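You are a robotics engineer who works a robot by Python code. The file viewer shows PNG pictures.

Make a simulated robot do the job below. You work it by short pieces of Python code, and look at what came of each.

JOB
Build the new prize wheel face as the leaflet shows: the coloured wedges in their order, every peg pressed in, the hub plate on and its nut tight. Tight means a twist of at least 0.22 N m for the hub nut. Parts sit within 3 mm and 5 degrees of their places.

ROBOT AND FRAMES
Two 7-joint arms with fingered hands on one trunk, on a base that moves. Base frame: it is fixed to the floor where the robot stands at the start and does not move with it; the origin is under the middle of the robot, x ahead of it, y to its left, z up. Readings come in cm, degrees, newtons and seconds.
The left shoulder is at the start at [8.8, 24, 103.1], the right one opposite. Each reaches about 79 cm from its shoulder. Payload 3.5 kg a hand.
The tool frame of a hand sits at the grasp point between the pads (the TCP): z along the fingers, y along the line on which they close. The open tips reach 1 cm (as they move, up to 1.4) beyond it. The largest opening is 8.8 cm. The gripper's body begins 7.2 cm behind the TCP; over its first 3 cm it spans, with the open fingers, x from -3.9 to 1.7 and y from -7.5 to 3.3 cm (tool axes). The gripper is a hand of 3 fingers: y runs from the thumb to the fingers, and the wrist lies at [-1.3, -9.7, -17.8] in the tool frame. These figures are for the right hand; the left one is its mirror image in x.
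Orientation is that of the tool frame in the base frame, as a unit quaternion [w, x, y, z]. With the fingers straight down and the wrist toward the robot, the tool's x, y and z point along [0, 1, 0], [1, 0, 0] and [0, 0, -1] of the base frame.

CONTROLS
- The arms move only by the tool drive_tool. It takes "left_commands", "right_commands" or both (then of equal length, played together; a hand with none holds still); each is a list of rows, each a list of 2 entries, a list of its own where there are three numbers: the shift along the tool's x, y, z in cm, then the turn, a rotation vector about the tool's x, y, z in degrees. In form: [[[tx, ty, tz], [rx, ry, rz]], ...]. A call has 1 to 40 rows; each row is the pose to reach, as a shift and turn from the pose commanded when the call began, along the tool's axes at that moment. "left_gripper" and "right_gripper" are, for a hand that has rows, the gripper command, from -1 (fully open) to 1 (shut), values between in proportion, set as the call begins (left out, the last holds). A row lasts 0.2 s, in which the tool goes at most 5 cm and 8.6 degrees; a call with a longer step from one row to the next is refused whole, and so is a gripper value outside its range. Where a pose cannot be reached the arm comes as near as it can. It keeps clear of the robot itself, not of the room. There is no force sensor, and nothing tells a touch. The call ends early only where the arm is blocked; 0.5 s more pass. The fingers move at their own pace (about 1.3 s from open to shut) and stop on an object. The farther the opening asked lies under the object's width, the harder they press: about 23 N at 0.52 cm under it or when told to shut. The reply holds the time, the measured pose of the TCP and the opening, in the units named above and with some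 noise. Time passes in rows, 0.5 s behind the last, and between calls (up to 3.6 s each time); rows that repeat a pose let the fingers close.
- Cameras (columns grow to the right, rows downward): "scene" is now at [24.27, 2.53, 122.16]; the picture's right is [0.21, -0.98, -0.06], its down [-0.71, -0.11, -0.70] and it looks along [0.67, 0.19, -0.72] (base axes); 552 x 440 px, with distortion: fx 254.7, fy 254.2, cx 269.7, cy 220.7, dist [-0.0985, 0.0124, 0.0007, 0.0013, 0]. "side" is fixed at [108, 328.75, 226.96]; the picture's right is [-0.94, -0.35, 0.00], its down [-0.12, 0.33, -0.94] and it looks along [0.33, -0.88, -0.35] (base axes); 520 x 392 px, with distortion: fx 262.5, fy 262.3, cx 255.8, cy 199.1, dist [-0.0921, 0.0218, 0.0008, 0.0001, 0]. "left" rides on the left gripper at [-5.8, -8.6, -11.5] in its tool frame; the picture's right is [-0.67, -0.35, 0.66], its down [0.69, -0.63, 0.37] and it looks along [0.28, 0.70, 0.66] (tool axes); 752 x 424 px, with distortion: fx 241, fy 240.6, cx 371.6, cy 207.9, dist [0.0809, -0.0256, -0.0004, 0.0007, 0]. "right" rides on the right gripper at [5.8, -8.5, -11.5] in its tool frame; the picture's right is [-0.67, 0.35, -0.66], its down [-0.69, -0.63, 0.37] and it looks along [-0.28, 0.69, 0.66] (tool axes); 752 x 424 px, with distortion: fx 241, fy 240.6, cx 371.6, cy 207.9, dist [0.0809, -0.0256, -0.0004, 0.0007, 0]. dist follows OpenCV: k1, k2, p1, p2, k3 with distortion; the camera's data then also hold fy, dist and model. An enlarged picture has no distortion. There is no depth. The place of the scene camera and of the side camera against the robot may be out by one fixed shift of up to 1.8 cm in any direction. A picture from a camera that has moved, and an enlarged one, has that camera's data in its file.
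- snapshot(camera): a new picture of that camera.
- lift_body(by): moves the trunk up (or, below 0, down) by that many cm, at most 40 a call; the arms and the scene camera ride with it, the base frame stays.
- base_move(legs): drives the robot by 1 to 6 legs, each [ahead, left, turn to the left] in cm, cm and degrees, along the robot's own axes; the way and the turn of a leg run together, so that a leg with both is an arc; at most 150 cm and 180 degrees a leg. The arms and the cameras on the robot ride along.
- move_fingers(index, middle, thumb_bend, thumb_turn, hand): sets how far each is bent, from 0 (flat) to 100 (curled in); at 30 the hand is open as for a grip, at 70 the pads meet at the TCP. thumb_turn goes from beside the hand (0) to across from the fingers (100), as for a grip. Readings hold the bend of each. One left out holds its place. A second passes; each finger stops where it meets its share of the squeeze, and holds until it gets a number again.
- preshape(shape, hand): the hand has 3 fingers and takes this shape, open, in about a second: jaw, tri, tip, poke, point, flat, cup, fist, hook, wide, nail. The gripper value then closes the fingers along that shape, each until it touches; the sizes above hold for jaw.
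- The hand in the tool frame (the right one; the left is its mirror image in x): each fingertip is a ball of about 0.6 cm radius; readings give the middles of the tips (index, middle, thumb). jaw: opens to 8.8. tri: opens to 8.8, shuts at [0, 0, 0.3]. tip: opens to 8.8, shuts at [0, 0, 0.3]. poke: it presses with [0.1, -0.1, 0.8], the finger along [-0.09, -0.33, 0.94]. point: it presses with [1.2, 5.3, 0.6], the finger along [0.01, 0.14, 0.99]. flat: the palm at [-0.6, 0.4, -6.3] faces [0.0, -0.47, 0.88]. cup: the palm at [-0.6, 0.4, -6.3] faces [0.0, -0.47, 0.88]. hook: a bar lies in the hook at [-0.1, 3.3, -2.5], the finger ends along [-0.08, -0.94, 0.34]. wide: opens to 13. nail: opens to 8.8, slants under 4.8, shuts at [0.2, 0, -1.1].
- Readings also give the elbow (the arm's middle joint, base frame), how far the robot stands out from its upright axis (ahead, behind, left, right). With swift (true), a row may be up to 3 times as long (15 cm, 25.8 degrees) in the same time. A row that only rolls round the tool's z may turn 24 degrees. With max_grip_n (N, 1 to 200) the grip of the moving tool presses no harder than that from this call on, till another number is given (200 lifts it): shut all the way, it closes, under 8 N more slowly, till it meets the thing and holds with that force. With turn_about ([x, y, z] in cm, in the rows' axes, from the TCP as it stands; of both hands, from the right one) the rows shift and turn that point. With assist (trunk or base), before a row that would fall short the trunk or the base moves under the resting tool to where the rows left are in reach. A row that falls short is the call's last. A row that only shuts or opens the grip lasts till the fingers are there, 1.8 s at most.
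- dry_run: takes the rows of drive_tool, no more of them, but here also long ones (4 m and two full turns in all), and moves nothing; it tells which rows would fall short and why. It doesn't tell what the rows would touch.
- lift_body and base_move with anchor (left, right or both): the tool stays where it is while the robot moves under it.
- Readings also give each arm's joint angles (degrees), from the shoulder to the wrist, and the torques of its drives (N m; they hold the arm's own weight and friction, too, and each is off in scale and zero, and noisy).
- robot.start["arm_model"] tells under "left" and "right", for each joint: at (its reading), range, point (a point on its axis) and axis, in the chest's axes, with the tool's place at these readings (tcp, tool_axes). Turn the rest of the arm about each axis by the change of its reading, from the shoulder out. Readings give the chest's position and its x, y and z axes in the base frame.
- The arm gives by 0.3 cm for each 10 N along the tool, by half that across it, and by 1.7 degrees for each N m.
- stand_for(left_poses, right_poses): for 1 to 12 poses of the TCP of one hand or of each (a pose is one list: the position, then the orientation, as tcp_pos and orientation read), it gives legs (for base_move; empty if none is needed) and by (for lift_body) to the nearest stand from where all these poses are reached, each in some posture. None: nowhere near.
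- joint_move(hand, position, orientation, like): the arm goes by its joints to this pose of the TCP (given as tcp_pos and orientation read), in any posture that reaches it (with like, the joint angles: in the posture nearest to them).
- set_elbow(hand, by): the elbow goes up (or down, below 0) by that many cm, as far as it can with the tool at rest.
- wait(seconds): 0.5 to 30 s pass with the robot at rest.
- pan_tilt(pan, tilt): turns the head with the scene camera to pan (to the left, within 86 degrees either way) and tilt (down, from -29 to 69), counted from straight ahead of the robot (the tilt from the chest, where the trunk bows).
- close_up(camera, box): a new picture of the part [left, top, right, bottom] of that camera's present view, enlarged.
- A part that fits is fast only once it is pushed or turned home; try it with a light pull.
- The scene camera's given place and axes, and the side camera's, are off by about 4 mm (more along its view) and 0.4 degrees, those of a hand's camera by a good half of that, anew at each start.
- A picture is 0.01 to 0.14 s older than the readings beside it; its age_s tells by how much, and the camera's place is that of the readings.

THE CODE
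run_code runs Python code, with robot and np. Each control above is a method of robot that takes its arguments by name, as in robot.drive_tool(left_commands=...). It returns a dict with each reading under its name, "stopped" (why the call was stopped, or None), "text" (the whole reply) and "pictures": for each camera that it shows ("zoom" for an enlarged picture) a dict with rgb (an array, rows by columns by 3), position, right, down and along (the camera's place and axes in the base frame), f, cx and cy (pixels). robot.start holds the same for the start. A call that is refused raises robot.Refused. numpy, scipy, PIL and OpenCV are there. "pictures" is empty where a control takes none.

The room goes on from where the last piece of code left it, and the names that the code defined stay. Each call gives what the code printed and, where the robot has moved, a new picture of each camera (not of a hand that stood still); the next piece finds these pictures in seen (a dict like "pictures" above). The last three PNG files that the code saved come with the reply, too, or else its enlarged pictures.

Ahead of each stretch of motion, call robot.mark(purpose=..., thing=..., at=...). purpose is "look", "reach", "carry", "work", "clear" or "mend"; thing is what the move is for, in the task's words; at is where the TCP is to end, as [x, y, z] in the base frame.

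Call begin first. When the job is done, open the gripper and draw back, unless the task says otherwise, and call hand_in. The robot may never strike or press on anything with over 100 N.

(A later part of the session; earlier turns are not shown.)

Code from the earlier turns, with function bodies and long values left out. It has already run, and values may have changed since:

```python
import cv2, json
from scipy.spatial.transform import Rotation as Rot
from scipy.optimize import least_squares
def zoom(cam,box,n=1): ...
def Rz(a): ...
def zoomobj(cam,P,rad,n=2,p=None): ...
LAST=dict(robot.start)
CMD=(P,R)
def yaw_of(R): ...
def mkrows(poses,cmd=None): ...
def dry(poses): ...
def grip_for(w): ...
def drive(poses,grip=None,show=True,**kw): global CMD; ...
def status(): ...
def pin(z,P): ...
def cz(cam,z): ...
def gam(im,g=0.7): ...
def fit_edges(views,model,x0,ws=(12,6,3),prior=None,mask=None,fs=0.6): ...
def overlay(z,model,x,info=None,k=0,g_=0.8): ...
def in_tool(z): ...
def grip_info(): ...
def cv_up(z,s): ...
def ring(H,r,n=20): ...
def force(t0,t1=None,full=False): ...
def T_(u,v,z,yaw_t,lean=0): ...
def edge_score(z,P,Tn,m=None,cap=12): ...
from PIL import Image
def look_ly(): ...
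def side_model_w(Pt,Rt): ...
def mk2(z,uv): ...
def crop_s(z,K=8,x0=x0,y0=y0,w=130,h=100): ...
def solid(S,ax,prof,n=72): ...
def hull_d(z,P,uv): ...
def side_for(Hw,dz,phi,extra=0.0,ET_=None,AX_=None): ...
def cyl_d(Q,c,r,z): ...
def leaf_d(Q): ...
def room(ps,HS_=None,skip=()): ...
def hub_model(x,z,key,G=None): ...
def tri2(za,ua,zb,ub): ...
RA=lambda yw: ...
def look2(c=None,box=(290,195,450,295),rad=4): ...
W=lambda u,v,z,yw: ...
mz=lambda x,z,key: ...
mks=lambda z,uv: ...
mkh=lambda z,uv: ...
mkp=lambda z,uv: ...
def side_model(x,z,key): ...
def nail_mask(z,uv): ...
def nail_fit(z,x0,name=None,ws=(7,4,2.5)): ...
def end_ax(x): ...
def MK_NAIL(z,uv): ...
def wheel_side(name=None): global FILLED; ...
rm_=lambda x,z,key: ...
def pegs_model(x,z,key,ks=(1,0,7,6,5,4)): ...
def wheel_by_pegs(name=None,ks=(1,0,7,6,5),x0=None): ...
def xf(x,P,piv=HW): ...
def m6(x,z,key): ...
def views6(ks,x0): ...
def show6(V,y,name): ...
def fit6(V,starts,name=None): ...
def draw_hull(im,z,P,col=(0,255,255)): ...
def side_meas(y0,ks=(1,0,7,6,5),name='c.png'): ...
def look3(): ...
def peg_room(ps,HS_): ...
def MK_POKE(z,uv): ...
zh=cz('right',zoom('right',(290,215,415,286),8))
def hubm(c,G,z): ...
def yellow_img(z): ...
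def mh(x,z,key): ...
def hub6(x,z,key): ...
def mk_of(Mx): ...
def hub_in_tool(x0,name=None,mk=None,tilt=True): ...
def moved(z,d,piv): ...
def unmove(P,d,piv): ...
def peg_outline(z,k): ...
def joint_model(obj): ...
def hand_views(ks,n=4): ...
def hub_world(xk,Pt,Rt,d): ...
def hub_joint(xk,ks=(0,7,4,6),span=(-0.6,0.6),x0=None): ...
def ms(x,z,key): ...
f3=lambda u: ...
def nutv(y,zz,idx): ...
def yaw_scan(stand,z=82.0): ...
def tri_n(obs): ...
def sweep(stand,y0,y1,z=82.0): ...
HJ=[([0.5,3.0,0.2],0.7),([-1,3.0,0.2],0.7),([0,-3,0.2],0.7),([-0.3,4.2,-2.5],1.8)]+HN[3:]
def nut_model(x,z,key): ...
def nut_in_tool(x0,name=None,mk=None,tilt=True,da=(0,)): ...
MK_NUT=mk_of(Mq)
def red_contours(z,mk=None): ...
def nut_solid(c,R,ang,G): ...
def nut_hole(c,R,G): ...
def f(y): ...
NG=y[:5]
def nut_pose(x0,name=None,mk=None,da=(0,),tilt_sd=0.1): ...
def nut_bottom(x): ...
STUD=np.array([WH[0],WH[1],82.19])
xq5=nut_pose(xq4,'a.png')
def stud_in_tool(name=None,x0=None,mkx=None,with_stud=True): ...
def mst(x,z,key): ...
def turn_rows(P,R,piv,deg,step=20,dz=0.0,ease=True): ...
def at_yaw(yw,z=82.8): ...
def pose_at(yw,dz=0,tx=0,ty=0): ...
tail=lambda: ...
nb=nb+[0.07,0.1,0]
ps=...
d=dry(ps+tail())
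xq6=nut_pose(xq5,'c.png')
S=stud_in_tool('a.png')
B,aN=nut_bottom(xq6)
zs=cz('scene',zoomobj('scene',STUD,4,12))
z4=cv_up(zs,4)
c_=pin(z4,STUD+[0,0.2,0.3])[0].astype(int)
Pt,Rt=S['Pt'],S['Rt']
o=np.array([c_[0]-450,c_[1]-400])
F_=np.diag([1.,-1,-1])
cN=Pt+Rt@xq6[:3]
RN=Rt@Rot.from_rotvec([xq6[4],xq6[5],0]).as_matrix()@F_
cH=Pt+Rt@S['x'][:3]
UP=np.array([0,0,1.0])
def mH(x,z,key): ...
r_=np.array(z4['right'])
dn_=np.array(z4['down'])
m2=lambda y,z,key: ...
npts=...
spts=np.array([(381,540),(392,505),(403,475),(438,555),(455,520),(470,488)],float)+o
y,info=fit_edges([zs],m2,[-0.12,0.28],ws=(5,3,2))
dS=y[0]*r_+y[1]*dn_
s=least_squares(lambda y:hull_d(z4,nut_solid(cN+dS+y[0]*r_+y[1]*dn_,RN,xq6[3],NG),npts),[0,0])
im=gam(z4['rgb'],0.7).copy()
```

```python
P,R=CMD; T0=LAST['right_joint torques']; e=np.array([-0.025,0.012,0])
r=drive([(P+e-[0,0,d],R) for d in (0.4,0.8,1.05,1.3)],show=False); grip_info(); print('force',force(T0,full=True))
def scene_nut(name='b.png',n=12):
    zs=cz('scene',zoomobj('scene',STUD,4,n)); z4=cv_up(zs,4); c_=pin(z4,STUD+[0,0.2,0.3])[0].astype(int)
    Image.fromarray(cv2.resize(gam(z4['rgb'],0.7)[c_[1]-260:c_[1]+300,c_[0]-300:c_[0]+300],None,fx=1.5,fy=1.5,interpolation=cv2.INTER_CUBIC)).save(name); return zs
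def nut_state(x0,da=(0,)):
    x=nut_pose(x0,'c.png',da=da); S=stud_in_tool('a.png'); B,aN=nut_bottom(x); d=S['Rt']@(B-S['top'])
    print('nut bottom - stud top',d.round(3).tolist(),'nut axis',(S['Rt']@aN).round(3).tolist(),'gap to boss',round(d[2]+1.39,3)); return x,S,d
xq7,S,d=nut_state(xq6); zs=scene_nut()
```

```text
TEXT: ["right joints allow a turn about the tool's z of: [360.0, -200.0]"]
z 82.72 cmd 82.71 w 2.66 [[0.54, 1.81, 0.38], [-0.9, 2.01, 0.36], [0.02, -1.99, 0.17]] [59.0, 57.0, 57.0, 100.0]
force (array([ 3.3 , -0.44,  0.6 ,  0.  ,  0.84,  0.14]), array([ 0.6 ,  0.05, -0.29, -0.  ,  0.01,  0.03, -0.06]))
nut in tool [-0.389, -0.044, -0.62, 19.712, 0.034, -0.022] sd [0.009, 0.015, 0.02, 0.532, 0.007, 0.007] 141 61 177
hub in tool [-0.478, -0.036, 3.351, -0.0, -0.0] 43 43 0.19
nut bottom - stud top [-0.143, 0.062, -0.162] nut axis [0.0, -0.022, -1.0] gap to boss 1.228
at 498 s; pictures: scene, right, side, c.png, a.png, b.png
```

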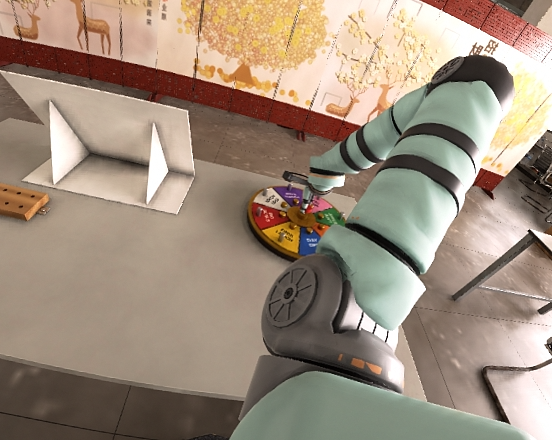

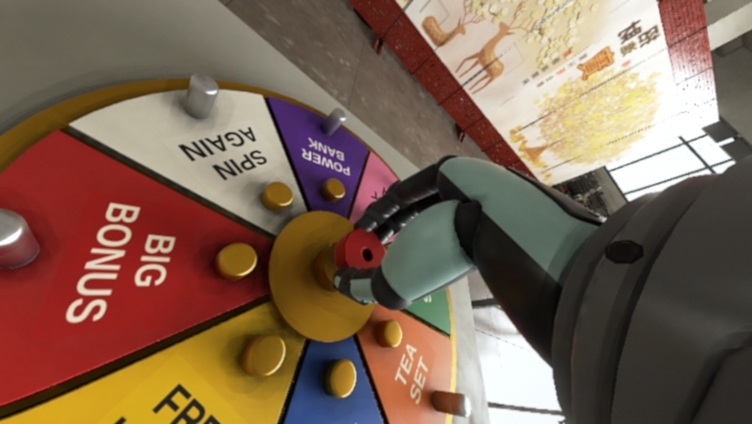

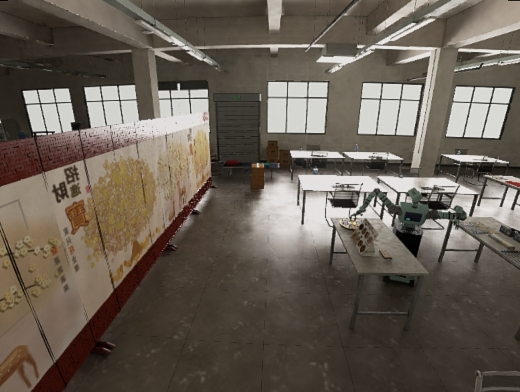

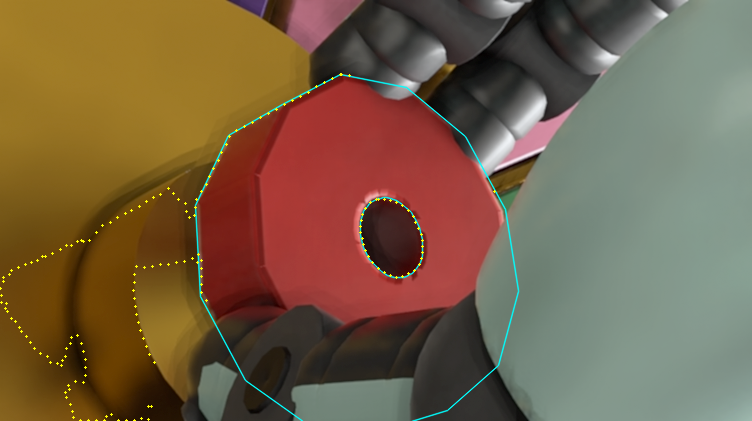

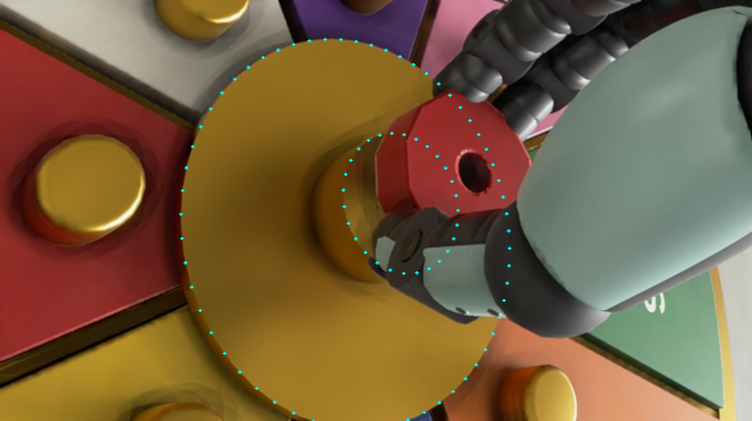

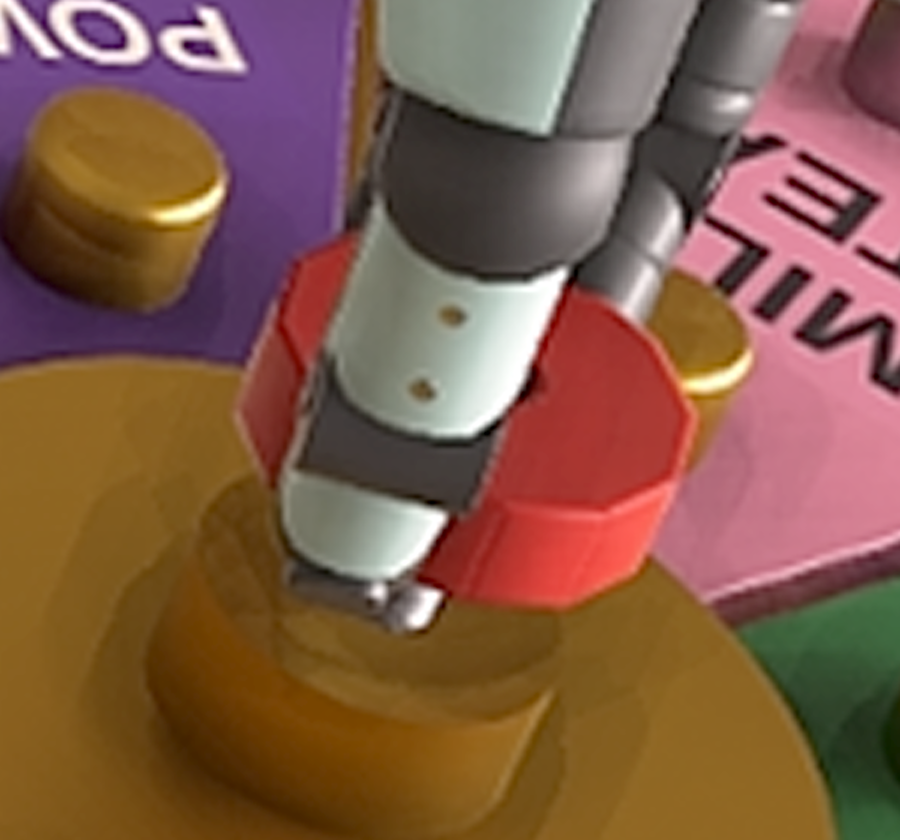

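```python
print(force(T0), np.array(LAST['right_joint torques'])-T0, LAST['right_joint angles'])
Image.fromarray(zh['rgb'][:50,:50]).save('r.png')
```

```text
(array([ 1.71,  0.17, -0.52]), array([ 0.72, -0.04, -0.09,  0.13, -0.07,  0.19,  0.06])) [ 0.73 -0.14 -0.12  0.7   0.01  0.13  0.04] [46.6, 142.2, -98.9, 114.5, -133.1, 30.7, -69.7]
at 498 s; pictures: r.png
```

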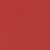

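```python
P,R=CMD; T0=LAST['right_joint torques']; e=np.array([0.02,-0.01,0])
r=drive([(P+e-[0,0,d],R) for d in (0.18,0.35)],show=False); grip_info(); print('force',force(T0))
def nut_pose2(x0,name=None,da=(0,),nz=10):
    """edge fit of the nut in the hand"""
    zt=in_tool(zoom('right',(302,215,427,286),nz)); zt['R0']=np.diag([1.,-1,-1]); res=[]
    for a_ in da:
        for d in [(0,0,0),(.08,0,0),(-.08,0,0),(0,.08,0),(0,-.08,0),(0,0,.08),(0,0,-.08)]:
            x0_=np.array(x0,float); x0_[:3]+=d; x0_[3]+=a_
            x,info=fit_edges([zt],nut_model,x0_,ws=(9,5,3),mask=MK_NUT,prior=lambda y:np.r_[y[4:]/0.05,(y[1]-0.08)/0.03]); res.append((info['inl']+0.1*edge_score(zt,*nut_model(x,zt,None)[:2],MK_NUT),x,info))
    res.sort(key=lambda r:-r[0]); _,x,info=res[0]; print('nut in tool',x.round(3).tolist(),info['inl'],info['n'],round(info['rms'],2))
    if name: Image.fromarray(overlay(zt,nut_model,x)).save(name)
    return x
NR,NH,NHOLE=1.8,1.0,0.43
def nut_state(x0,da=(0,)):
    x=nut_pose2(x0,'c.png',da=da); S=stud_in_tool(None); B,aN=nut_bottom(x); d=S['Rt']@(B-S['top'])
    print('nut bottom - stud top',d.round(3).tolist(),'nut axis',(S['Rt']@aN).round(3).tolist(),'gap to boss',round(d[2]+1.39,3)); return x,S,d
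xq8,S,d=nut_state([-0.47,0.08,-0.45,19,0.01,-0.02]); zs=scene_nut()
```

```text
TEXT: ["right joints allow a turn about the tool's z of: [320.0, -200.0]"]
z 82.35 cmd 82.36 w 2.66 [[0.54, 1.81, 0.38], [-0.9, 2.01, 0.36], [0.02, -1.99, 0.17]] [59.0, 57.0, 57.0, 100.0]
force (array([ 1.39,  0.13, -1.58]), array([-0.69, -0.1 ,  0.45, -0.01,  0.01, -0.02, -0.02]))
nut in tool [-0.445, 0.049, -0.494, 19.357, 0.034, 0.004] 22 24 0.34
hub in tool [-0.449, -0.064, 2.913, 0.0, -0.0] 42 42 0.17
nut bottom - stud top [-0.001, 0.009, -0.721] nut axis [-0.001, 0.004, -1.0] gap to boss 0.669
at 499 s; pictures: scene, right, side, c.png, b.png
```

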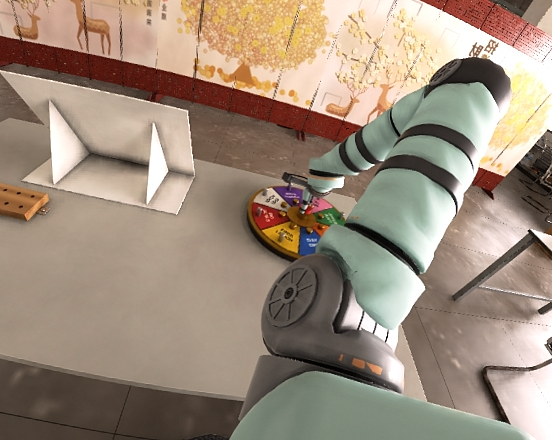

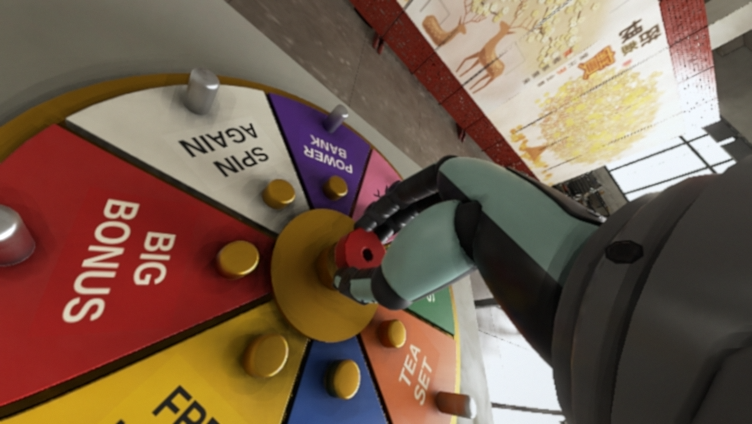

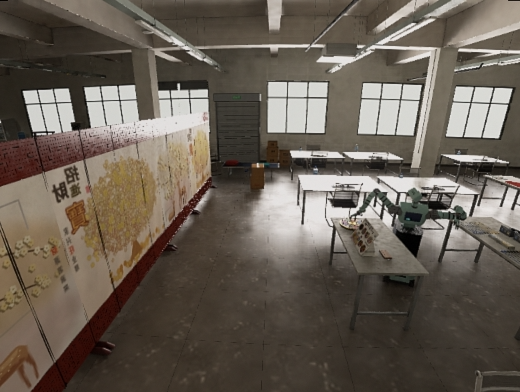

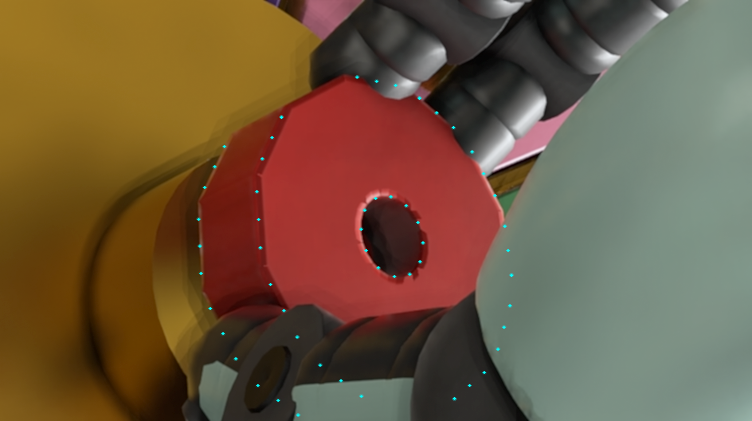

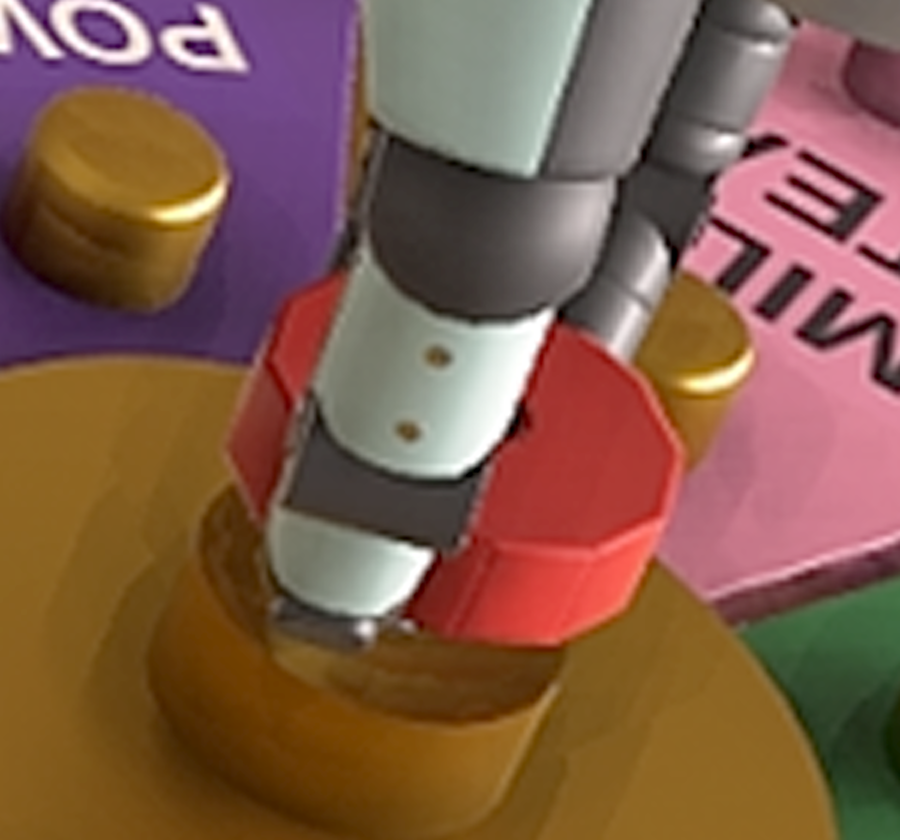

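```python
print(CMD)
status()
```

```text
(array([97.76, -5.78, 82.36]), array([[ 0.03,  1.  ,  0.03],
       [ 1.  , -0.03,  0.  ],
       [ 0.  ,  0.03, -1.  ]]))
t 498.6 tcp [97.62 -5.73 82.35] uv [ 91.07 -35.62] yaw(base) -1.9 w 2.66 base [ 19.14 -28.14  69.8 ] elbow [ 64. -39. 123.] chest z 104.12 
 q [47.1, 141.6, -99.5, 114.3, -134.2, 30.8, -68.8] tq [-1.47, 6.62, 3.14, -3.27, 0.03, 0.03, 0.1] 
 tips [[0.54, 1.81, 0.38], [-0.9, 2.01, 0.36], [0.02, -1.99, 0.17]] [59.0, 57.0, 57.0, 100.0]
at 499 s; pictures: none, as the robot has not moved
```

```python
print(T0, xq8)
x,S,d=nut_state(xq8)
scene_nut('b.png')
```

```text
[-0.83, 6.33, 2.54, -3.46, -0.01, 0.07, 0.13] [-0.45  0.05 -0.49 19.36  0.03  0.  ]
nut in tool [-0.464, 0.075, -0.461, 27.18, 0.03, -0.005] 21 26 0.38
hub in tool [-0.449, -0.064, 2.913, 0.0, -0.0] 42 42 0.17
nut bottom - stud top [0.031, -0.024, -0.754] nut axis [0.003, -0.005, -1.0] gap to boss 0.636
at 499 s; pictures: c.png, b.png
```

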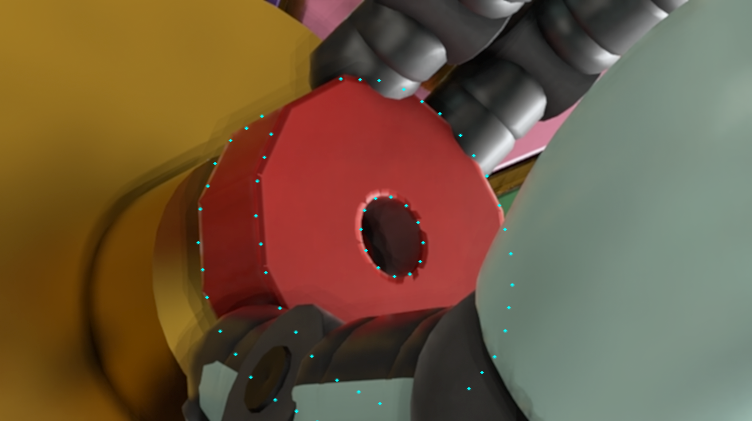

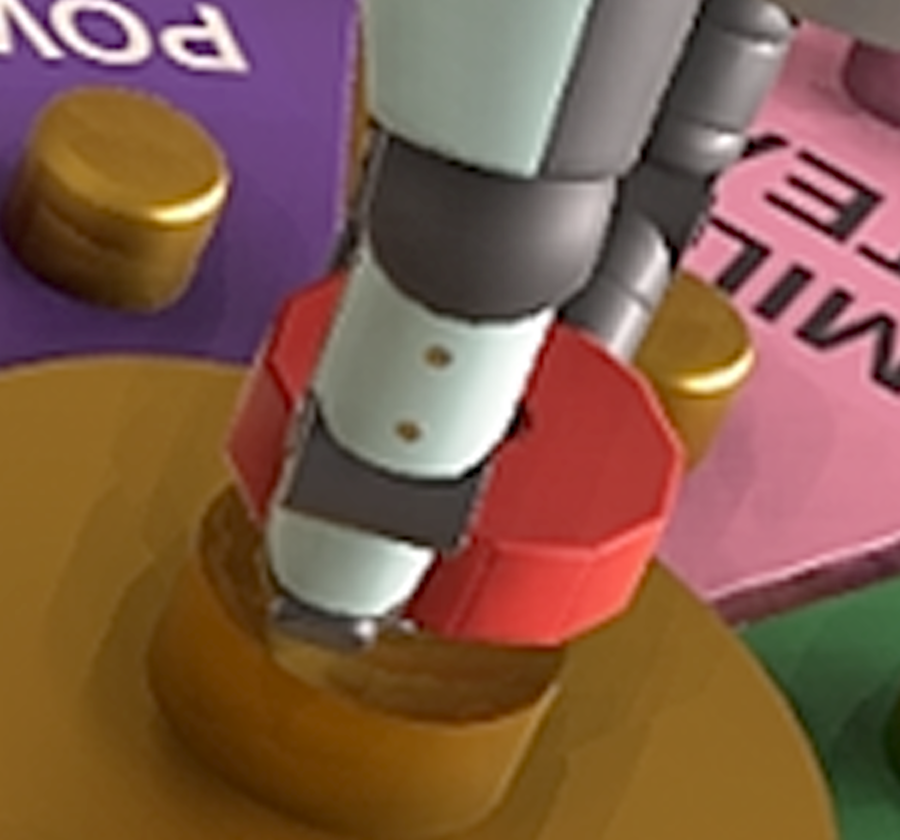

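```python
Tb=LAST['right_joint torques']
P,R=CMD
robot.mark(purpose='carry',thing='hub nut',at=(P-[0,0,0.3]).tolist())
r=drive([(P-[0,0,0.15],R),(P-[0,0,0.3],R)])
print('F vs T0',force(T0)[0],'vs before',force(Tb)[0])
x,S,d=nut_state(xq8)
scene_nut('b.png')
```

```text
TEXT: ["right joints allow a turn about the tool's z of: [320.0, -200.0]"]
meas-cmd [-0.13  0.04  0.24] [-0.27 -0.22  0.05]
t 499.3 tcp [97.63 -5.74 82.3 ] uv [ 91.08 -35.63] yaw(base) -1.9 w 2.67 base [ 19.14 -28.14  69.8 ] elbow [ 64. -39. 123.] chest z 104.13 
 q [47.2, 141.4, -99.7, 114.2, -134.7, 30.9, -68.4] tq [-1.68, 5.61, 1.51, -1.39, 0.28, 0.02, 0.03] 
 tips [[0.54, 1.81, 0.38], [-0.99, 2.0, 0.3], [0.02, -1.99, 0.17]] [59.0, 57.0, 57.0, 100.0]
F vs T0 [5.22 2.09 0.15] vs before [3.83 1.97 1.73]
nut in tool [-0.442, 0.039, -0.55, 19.317, 0.037, 0.002] 25 30 0.4
hub in tool [-0.448, -0.076, 2.861, 0.001, 0.0] 41 41 0.2
nut bottom - stud top [-0.008, 0.007, -0.717] nut axis [-0.002, 0.003, -1.0] gap to boss 0.673
at 499 s; pictures: scene, side, c.png, b.png
```

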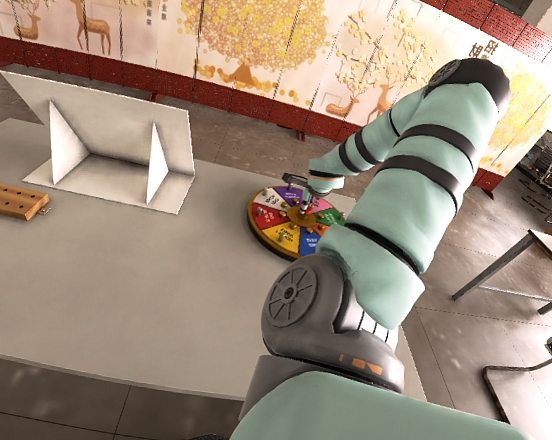

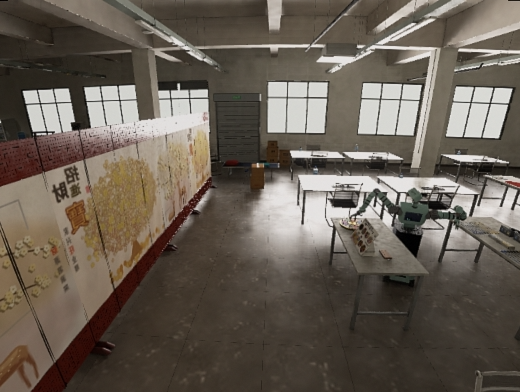

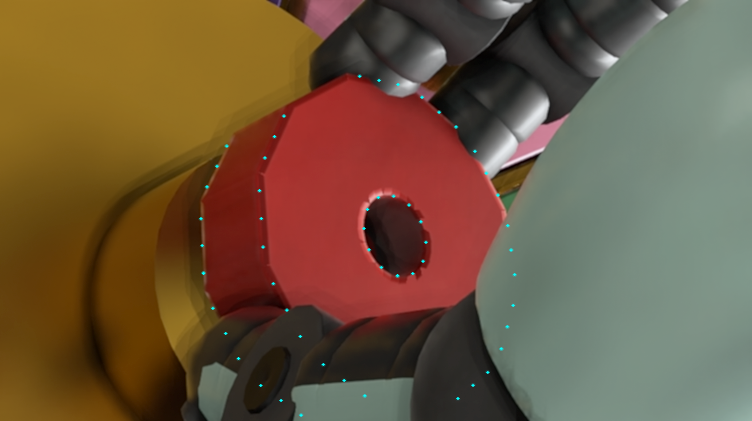

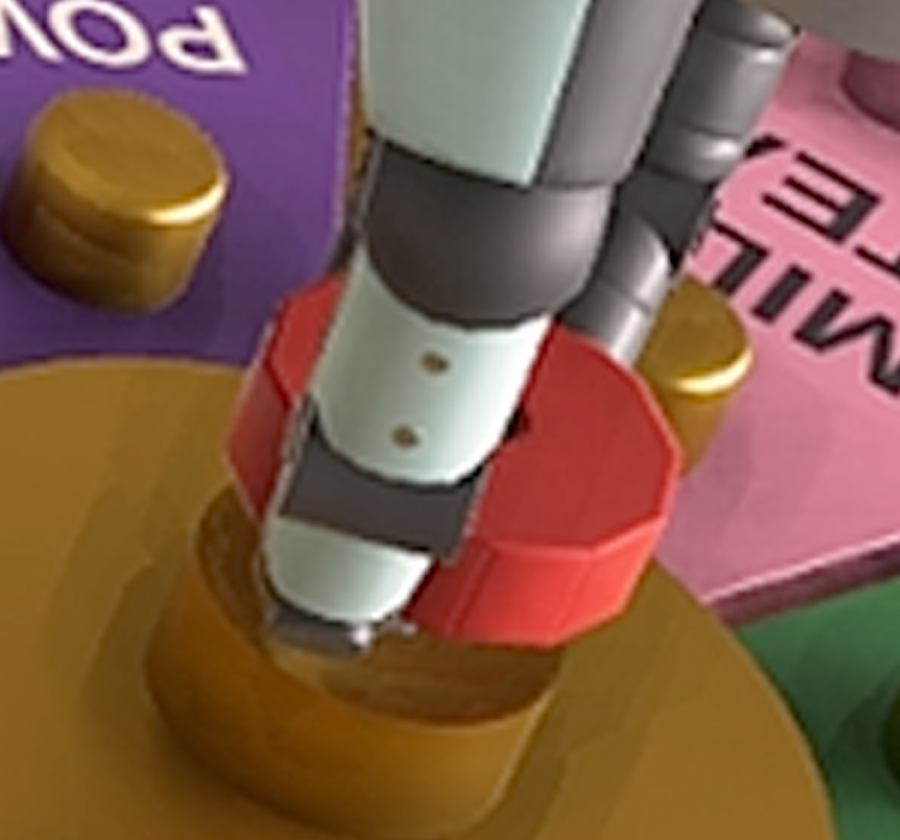

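```python
P,R=CMD
piv=P+R@np.array([-0.445,0.049,0]); print(piv,STUD)
PIV=0.5*(piv+STUD)
ps=turn_rows(P,R,PIV,120,step=8,dz=0.04)
print(len(ps),dry(ps)); print(room(ps[::3],HJ,skip=('hub',)))
robot.mark(purpose='work',thing='hub nut',at=ps[-1][0].tolist())
r=drive(ps)
xq9,S,d=nut_state([-0.445,0.045,-0.53,19.3,0.035,0.003])
scene_nut('b.png')
```

```text
[97.8  -6.22 82.06] [97.76 -6.28 82.19]
16 every row is in reach
{'table': (4.6, [0, -3, 0.2], 5), 'leaf': (19.3, [-1.3, -9.7, -17.8], 3), 'wheel': (1.7, [0, -3, 0.2], 5), 'knobs': (0.6, [0, -3, 0.2], 5), 'stud': (1.9, [-1, 3.0, 0.2], 4), 'pegs': (7.4, [-0.3, 4.2, -2.5], 4)}
TEXT: ["right joints allow a turn about the tool's z of: [250.0, -330.0]"]
meas-cmd [-0.06  0.01  0.19] [ 0.02 -0.02  0.06]
t 502.7 tcp [98.14 -6.47 82.21] uv [ 91.34 -36.48] yaw(base) -121.9 w 2.69 base [ 19.14 -28.14  69.8 ] elbow [ 73. -34. 113.] chest z 104.12 
 q [35.1, 114.3, -79.1, 62.1, -87.1, 115.2, -60.5] tq [2.39, 8.01, 2.79, -3.27, 0.62, 0.18, 0.09] 
 tips [[0.47, 1.7, 0.27], [-0.99, 2.0, 0.3], [-0.07, -2.03, 0.27]] [60.0, 57.0, 57.0, 100.0]
nut in tool [-0.51, 0.053, -0.586, 22.377, 0.017, 0.004] 24 26 0.36
hub in tool [-0.636, -0.008, 2.735, 0.001, 0.001] 35 35 0.17
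nut bottom - stud top [0.118, -0.047, -0.807] nut axis [-0.0, -0.017, -1.0] gap to boss 0.583
at 503 s; pictures: scene, right, side, c.png, b.png
```

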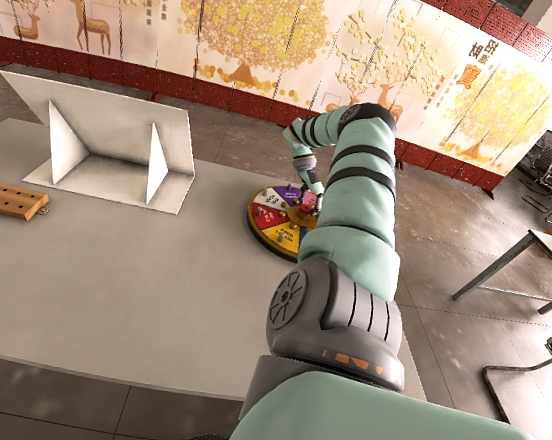

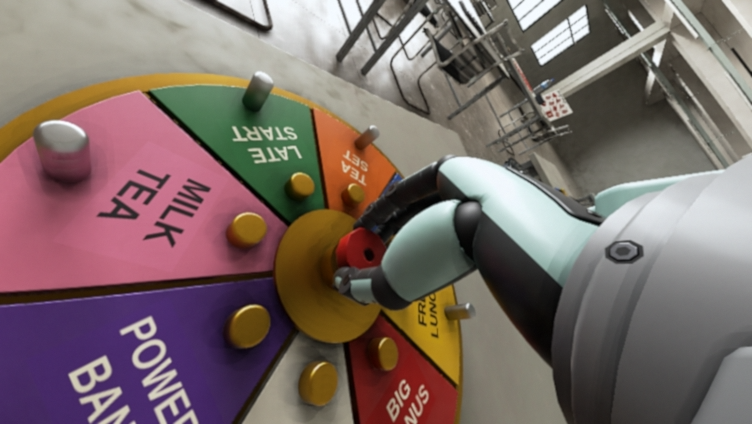

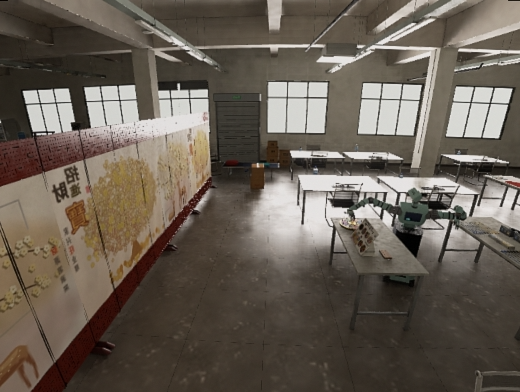

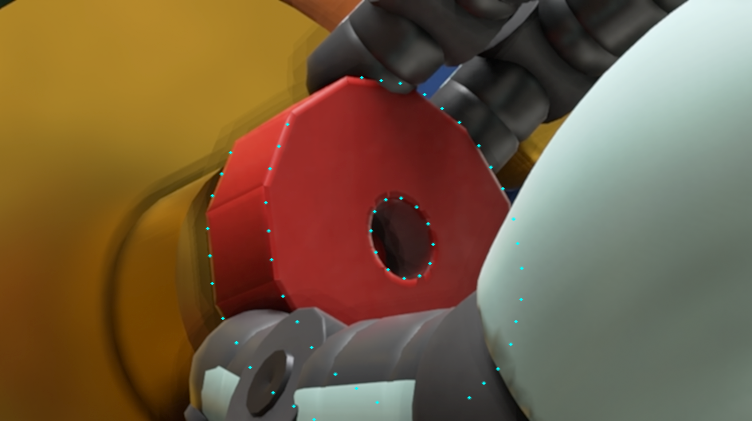

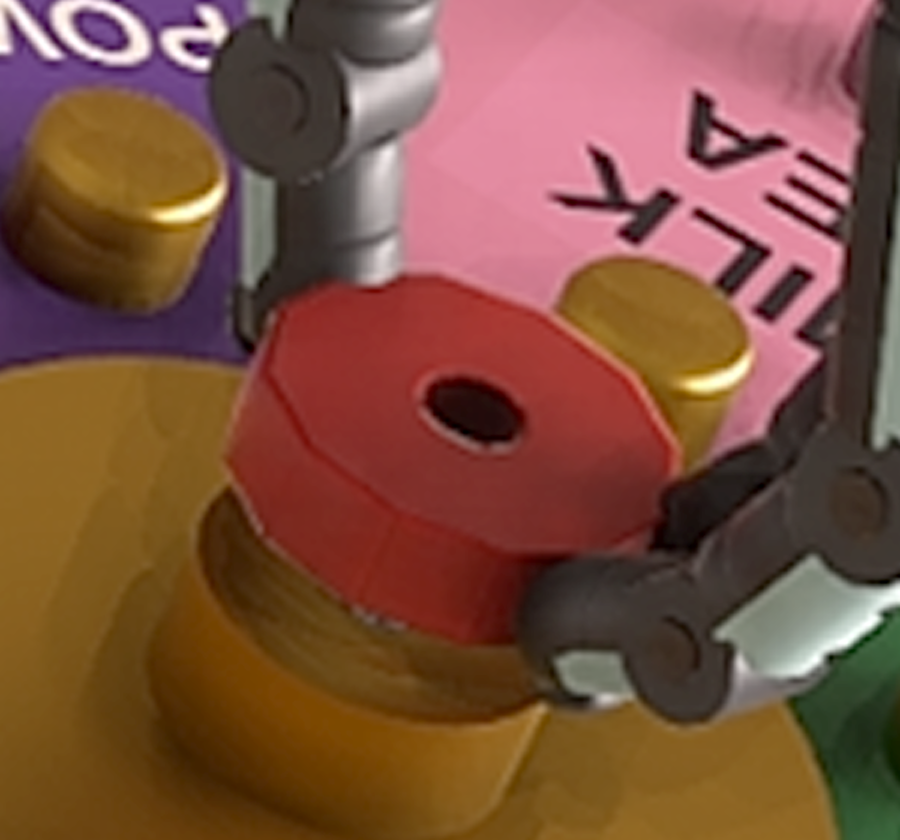

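```python
PIV=np.array([97.69,-6.22,82.0])
def turn2(deg,off1,z1,step=8,tilt_off=False,cmd=None,piv=None):
    """turn clockwise by deg about the stud, easing the hand so that the stud ends at tool xy off1, TCP height z1"""
    P,R=cmd or CMD; piv=PIV if piv is None else piv
    n=int(np.ceil(abs(deg)/step+(1 if abs(deg)>2*step else 0))); w=np.ones(n)
    if n>2: w[0]=w[-1]=0.5
    s=np.cumsum(w)/w.sum()
    d0=np.r_[(P-piv)[:2],0]; d1=-R@np.r_[off1,0]; d1[2]=0
    R1=T_(0,0,0,yaw_of(R)-18,0)[1] if tilt_off else R
    rv=Rot.from_matrix(R1@R.T).as_rotvec(); out=[]
    for t in s:
        b=min(1,t*3); Pn=piv+Rz(-deg*t)@(d0*(1-b)+d1*b); Pn[2]=P[2]+(z1-P[2])*t
        out.append((Pn,Rz(-deg*t)@Rot.from_rotvec(rv*b).as_matrix()@R))
    return out
ps=turn2(200,[-0.38,0.05],81.97)
print(len(ps),dry(ps),ps[0][0],ps[-1][0],CMD[0])
robot.mark(purpose='work',thing='hub nut',at=ps[-1][0].tolist())
r=drive(ps)
xq10,S,d=nut_state([-0.445,0.045,-0.53,19.3,0.035,0.003],da=(0,10,20))
zs_a=scene_nut('b.png')
```

```text
26 every row is in reach [98.17 -6.5  82.02] [97.42 -5.95 81.97] [98.2  -6.48 82.02]
TEXT: ["right joints allow a turn about the tool's z of: [50.0, -360.0]"]
meas-cmd [0.01 0.14 0.06] [-0.19  0.04 -0.21]
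t 508.2 tcp [97.43 -5.81 82.03] uv [ 90.87 -35.63] yaw(base) 37.8 w 2.58 base [ 19.14 -28.14  69.8 ] elbow [ 67. -33. 123.] chest z 104.04 
 q [17.6, 138.1, -97.0, 108.0, 87.6, 31.8, 44.8] tq [-2.95, 7.3, -3.59, -3.81, 0.13, -0.95, 0.03] 
 tips [[0.47, 1.7, 0.27], [-0.99, 2.0, 0.3], [0.04, -1.95, 0.18]] [60.0, 57.0, 58.0, 100.0]
nut in tool [-0.519, 0.06, -0.637, 24.881, 0.022, 0.001] 20 23 0.43
hub in tool [-0.487, 0.008, 2.66, -0.0, -0.0] 38 39 0.27
nut bottom - stud top [-0.003, -0.048, -0.833] nut axis [0.004, 0.007, -1.0] gap to boss 0.557
at 508 s; pictures: scene, right, side, c.png, b.png
```

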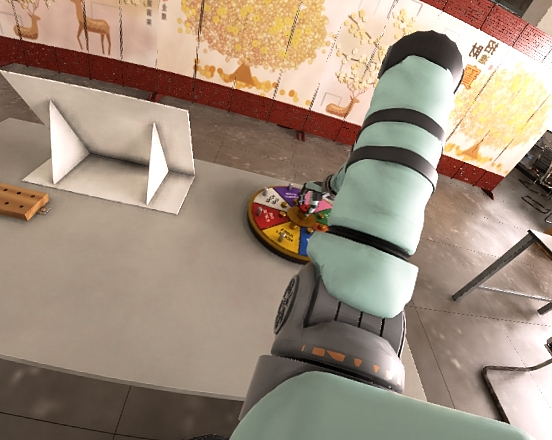

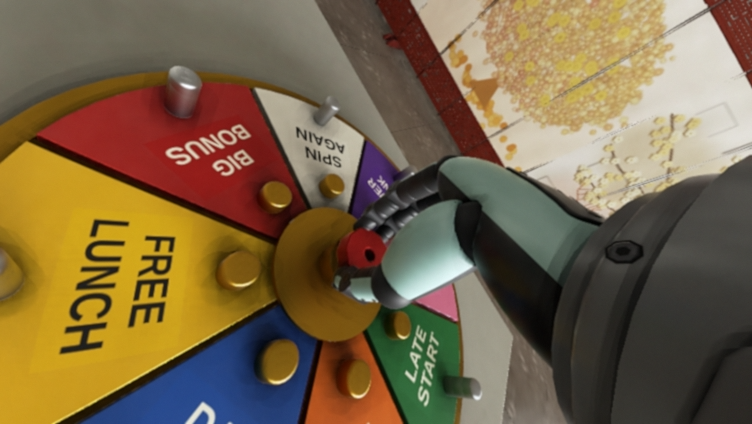

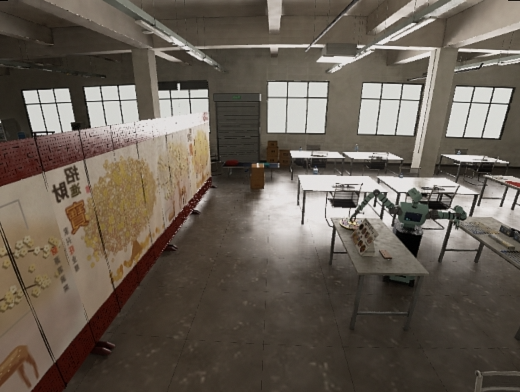

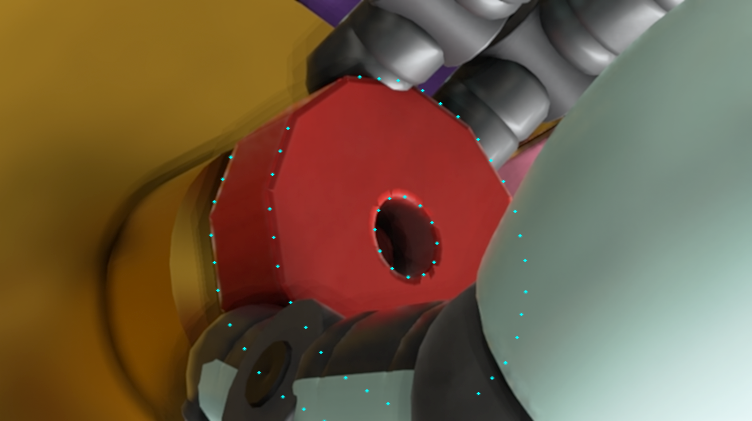

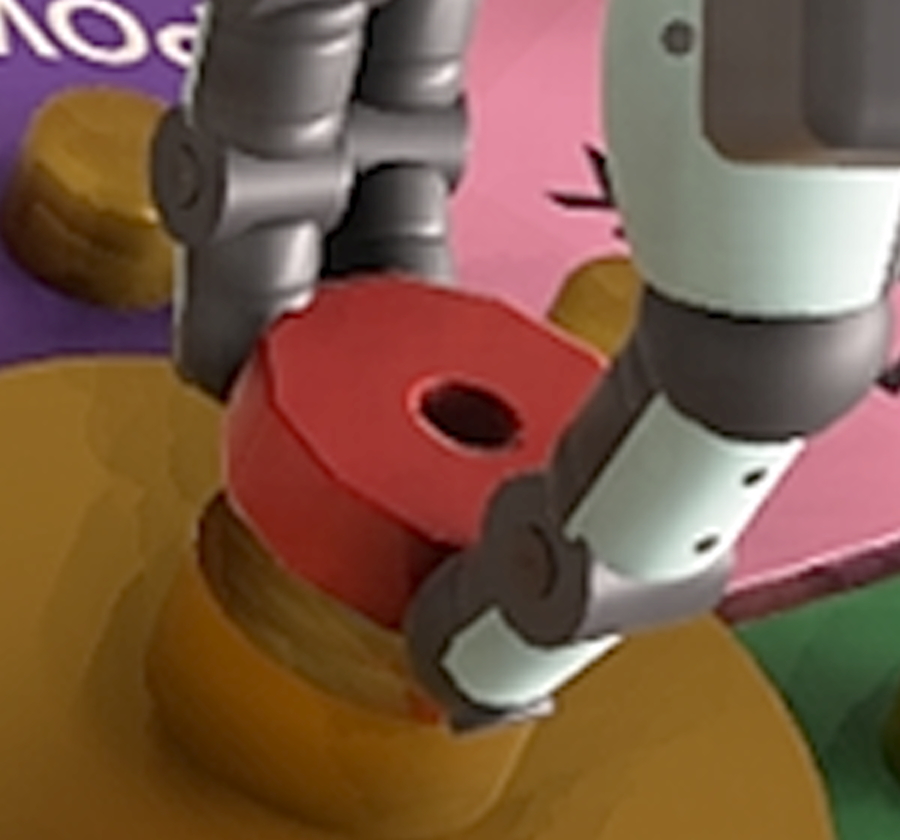

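```python
PIV=np.array([97.70,-6.22,82.0]); YAWN=-340.0
def Rt_(yaw_t): return T_(0,0,0,yaw_t,0)[1]
print(Rt_(-340).round(3),CMD[1].round(3))
def roll_rows(P,y0,y1,step):
    deg=y1-y0; n=int(np.ceil(abs(deg)/step+(1 if abs(deg)>2*step else 0))); w=np.ones(n)
    if n>2: w[0]=w[-1]=0.5
    return [(P.copy(),Rt_(y0+deg*t)) for t in np.cumsum(w)/w.sum()]
def back(z,y1=-19.0,w=5.4,step=18):
    global YAWN
    P=np.r_[PIV[:2],z]
    ps=[CMD,(P,Rt_(YAWN))]+roll_rows(P,YAWN,y1,step)
    t=dry(ps); print(len(ps),t); assert 'every row' in t
    robot.mark(purpose='reach',thing='hub nut',at=P.tolist())
    r=drive(ps,grip=grip_for(w)); YAWN=y1; return r
r=back(82.25)
xq11,S,d=nut_state([0,0.05,-0.5,19.3,0.0,0.0],da=(0,10,20))
zs_b=scene_nut('b.png')
```

```text
[[-0.62  0.79  0.  ]
 [ 0.79  0.62  0.  ]
 [ 0.    0.   -1.  ]] [[-0.62  0.79  0.02]
 [ 0.79  0.61  0.02]
 [ 0.    0.03 -1.  ]]
21 right hand would fall short: row 13, 14, 15 (row 13: joint 5, 7 at its end (1 is at the shoulder); short by 0.1 cm and 32.0 degrees; another posture of the arm reaches the last pose; with assist the robot looks for a place from which the rows are in reach)
Traceback (most recent call last):
  File "code327", line 15, in <module>
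    r=back(82.25)
  File "code327", line 12, in back
    t=dry(ps); print(len(ps),t); assert 'every row' in t
                                        ^^^^^^^^^^^^^^^^
AssertionError
at 508 s; pictures: scene, side
```

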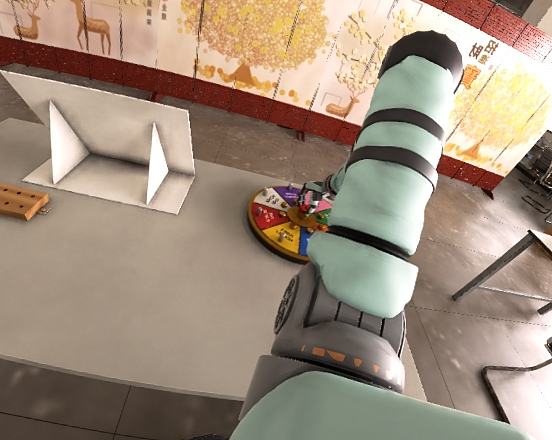

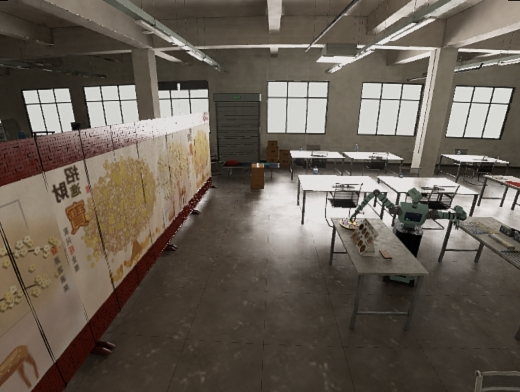

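```python
P=np.r_[PIV[:2],82.25]
for step in (8.6,12,15,18,22):
    ps=[(P,Rt_(YAWN))]+roll_rows(P,YAWN,-19,step)
    print(step,len(ps),dry(ps)[:200])
ps=[(P,Rt_(YAWN))]+roll_rows(P,YAWN,-19,18); print(np.array(mkrows(ps))[:,1].round(1).tolist())
Image.fromarray(np.zeros((8,8,3),np.uint8)).save('a.png')
```

```text
8.6 40 right hand would fall short: row 23, 24, 25, 26, 27 (row 23: joint 5, 7 at its end (1 is at the shoulder); short by 0.2 cm and 37.0 degrees; another posture of the arm reaches the last pose; with assi
12 29 right hand would fall short: row 17, 18, 19, 20 (row 17: joint 5, 7 at its end (1 is at the shoulder); short by 0.1 cm and 34.0 degrees; another posture of the arm reaches the last pose; with assist t
15 24 right hand would fall short: row 14, 15, 16 (row 14: joint 5, 7 at its end (1 is at the shoulder); short by 0.2 cm and 36.0 degrees; another posture of the arm reaches the last pose; with assist the r
18 20 right hand would fall short: row 12, 13, 14 (row 12: joint 5, 7 at its end (1 is at the shoulder); short by 0.1 cm and 32.0 degrees; another posture of the arm reaches the last pose; with assist the r
22 17 right hand would fall short: row 10, 11, 12 (row 10: joint 5, 7 at its end (1 is at the shoulder); short by 0.2 cm and 36.0 degrees; another posture of the arm reaches the last pose; with assist the r
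[[1.6, -0.2, 0.0], [1.6, -0.1, -8.9], [1.7, 0.2, -26.7], [1.6, 0.4, -44.6], [1.6, 0.7, -62.4], [1.5, 1.0, -80.2], [1.4, 1.2, -98.1], [1.3, 1.5, -115.9], [1.1, 1.8, -133.7], [0.8, 2.1, -151.6], [0.5, 2.4, -169.4], [-0.2, -2.5, 172.7], [0.2, -2.3, 154.9], [0.5, -2.1, 137.1], [0.8, -1.8, 119.2], [1.0, -1.6, 101.4], [1.2, -1.4, 83.6], [1.3, -1.1, 65.7], [1.4, -0.9, 47.9], [1.5, -0.8, 39.0]]
at 508 s; pictures: scene, side, a.png
```

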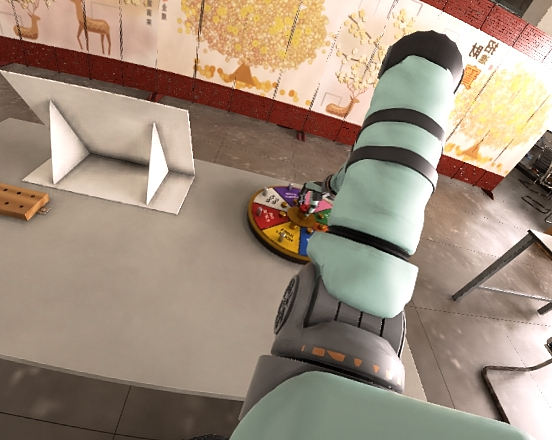

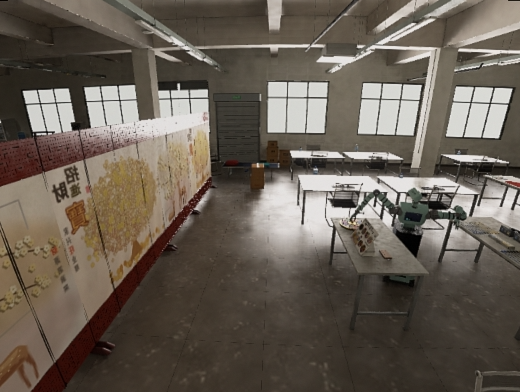

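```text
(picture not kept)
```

```python
def mkrows(poses,cmd=None):
    P0,R0=cmd or CMD; out=[]; prev=np.zeros(3)
    for P,R in poses:
        rv=Rot.from_matrix(R0.T@R).as_rotvec(degrees=True); n=np.linalg.norm(rv)
        if n>1e-6:
            alt=rv*(1-360/n)
            if np.linalg.norm(alt-prev)<np.linalg.norm(rv-prev): rv=alt
        prev=rv; out.append([(R0.T@(P-P0)).tolist(),rv.tolist()])
    return out
for step in (8.6,12,18):
    ps=[(P,Rt_(YAWN))]+roll_rows(P,YAWN,-19,step)
    print(step,len(ps),dry(ps)[:250])
print(np.array(mkrows(ps))[:,1].round(1).tolist())
Image.fromarray(np.zeros((8,8,3),np.uint8)).save('a.png')
```

```text
8.6 40 every row is in reach
12 29 every row is in reach
18 20 every row is in reach
[[1.6, -0.2, 0.0], [1.6, -0.1, -8.9], [1.7, 0.2, -26.7], [1.6, 0.4, -44.6], [1.6, 0.7, -62.4], [1.5, 1.0, -80.2], [1.4, 1.2, -98.1], [1.3, 1.5, -115.9], [1.1, 1.8, -133.7], [0.8, 2.1, -151.6], [0.5, 2.4, -169.4], [0.2, 2.7, -187.2], [-0.3, 3.0, -205.1], [-0.8, 3.3, -222.9], [-1.6, 3.7, -240.7], [-2.5, 4.1, -258.5], [-3.9, 4.5, -276.3], [-5.9, 5.0, -294.1], [-9.4, 5.8, -311.9], [-12.3, 6.3, -320.7]]
at 508 s; pictures: scene, side, a.png
```

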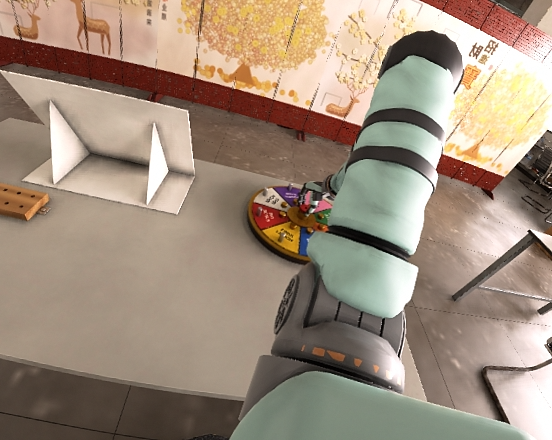

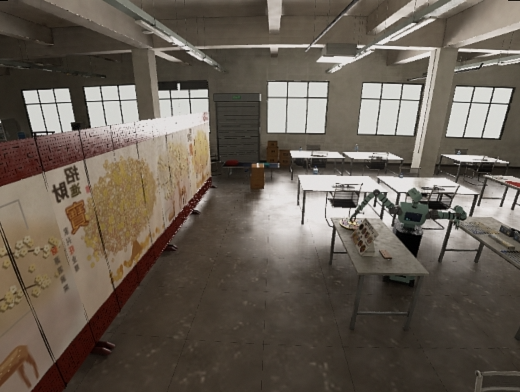

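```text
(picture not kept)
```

```python
r=back(82.25)
xq11,S,d=nut_state([0,0.05,-0.5,19.3,0.0,0.0],da=(0,10,20))
zs_b=scene_nut('b.png')
```

```text
21 every row is in reach
TEXT: ["right joints allow a turn about the tool's z of: [360.0, -200.0]"]
meas-cmd [-0.2  -0.15 -0.03] [-0.08 -0.08 -0.13]
t 514.2 tcp [97.5  -6.37 82.22] uv [ 90.76 -36.19] yaw(base) -1.1 w 5.38 base [ 19.14 -28.14  69.8 ] elbow [ 64. -39. 123.] chest z 104.0 
 q [44.2, 141.6, -99.1, 113.4, -130.3, 26.4, -70.1] tq [-0.51, 6.86, 2.2, -3.96, 0.04, 0.14, 0.14] 
 tips [[0.52, 3.27, 0.3], [-0.85, 3.26, 0.33], [-0.01, -3.26, 0.3]] [45.0, 45.0, 46.0, 100.0]
nut in tool [0.008, 0.104, -0.551, 32.766, -0.004, -0.032] 26 30 0.55
hub in tool [-0.014, 0.137, 2.824, -0.0, 0.0] 42 43 0.31
nut bottom - stud top [-0.035, -0.017, -0.754] nut axis [0.008, -0.036, -0.999] gap to boss 0.636
at 514 s; pictures: scene, right, side, c.png, b.png
```

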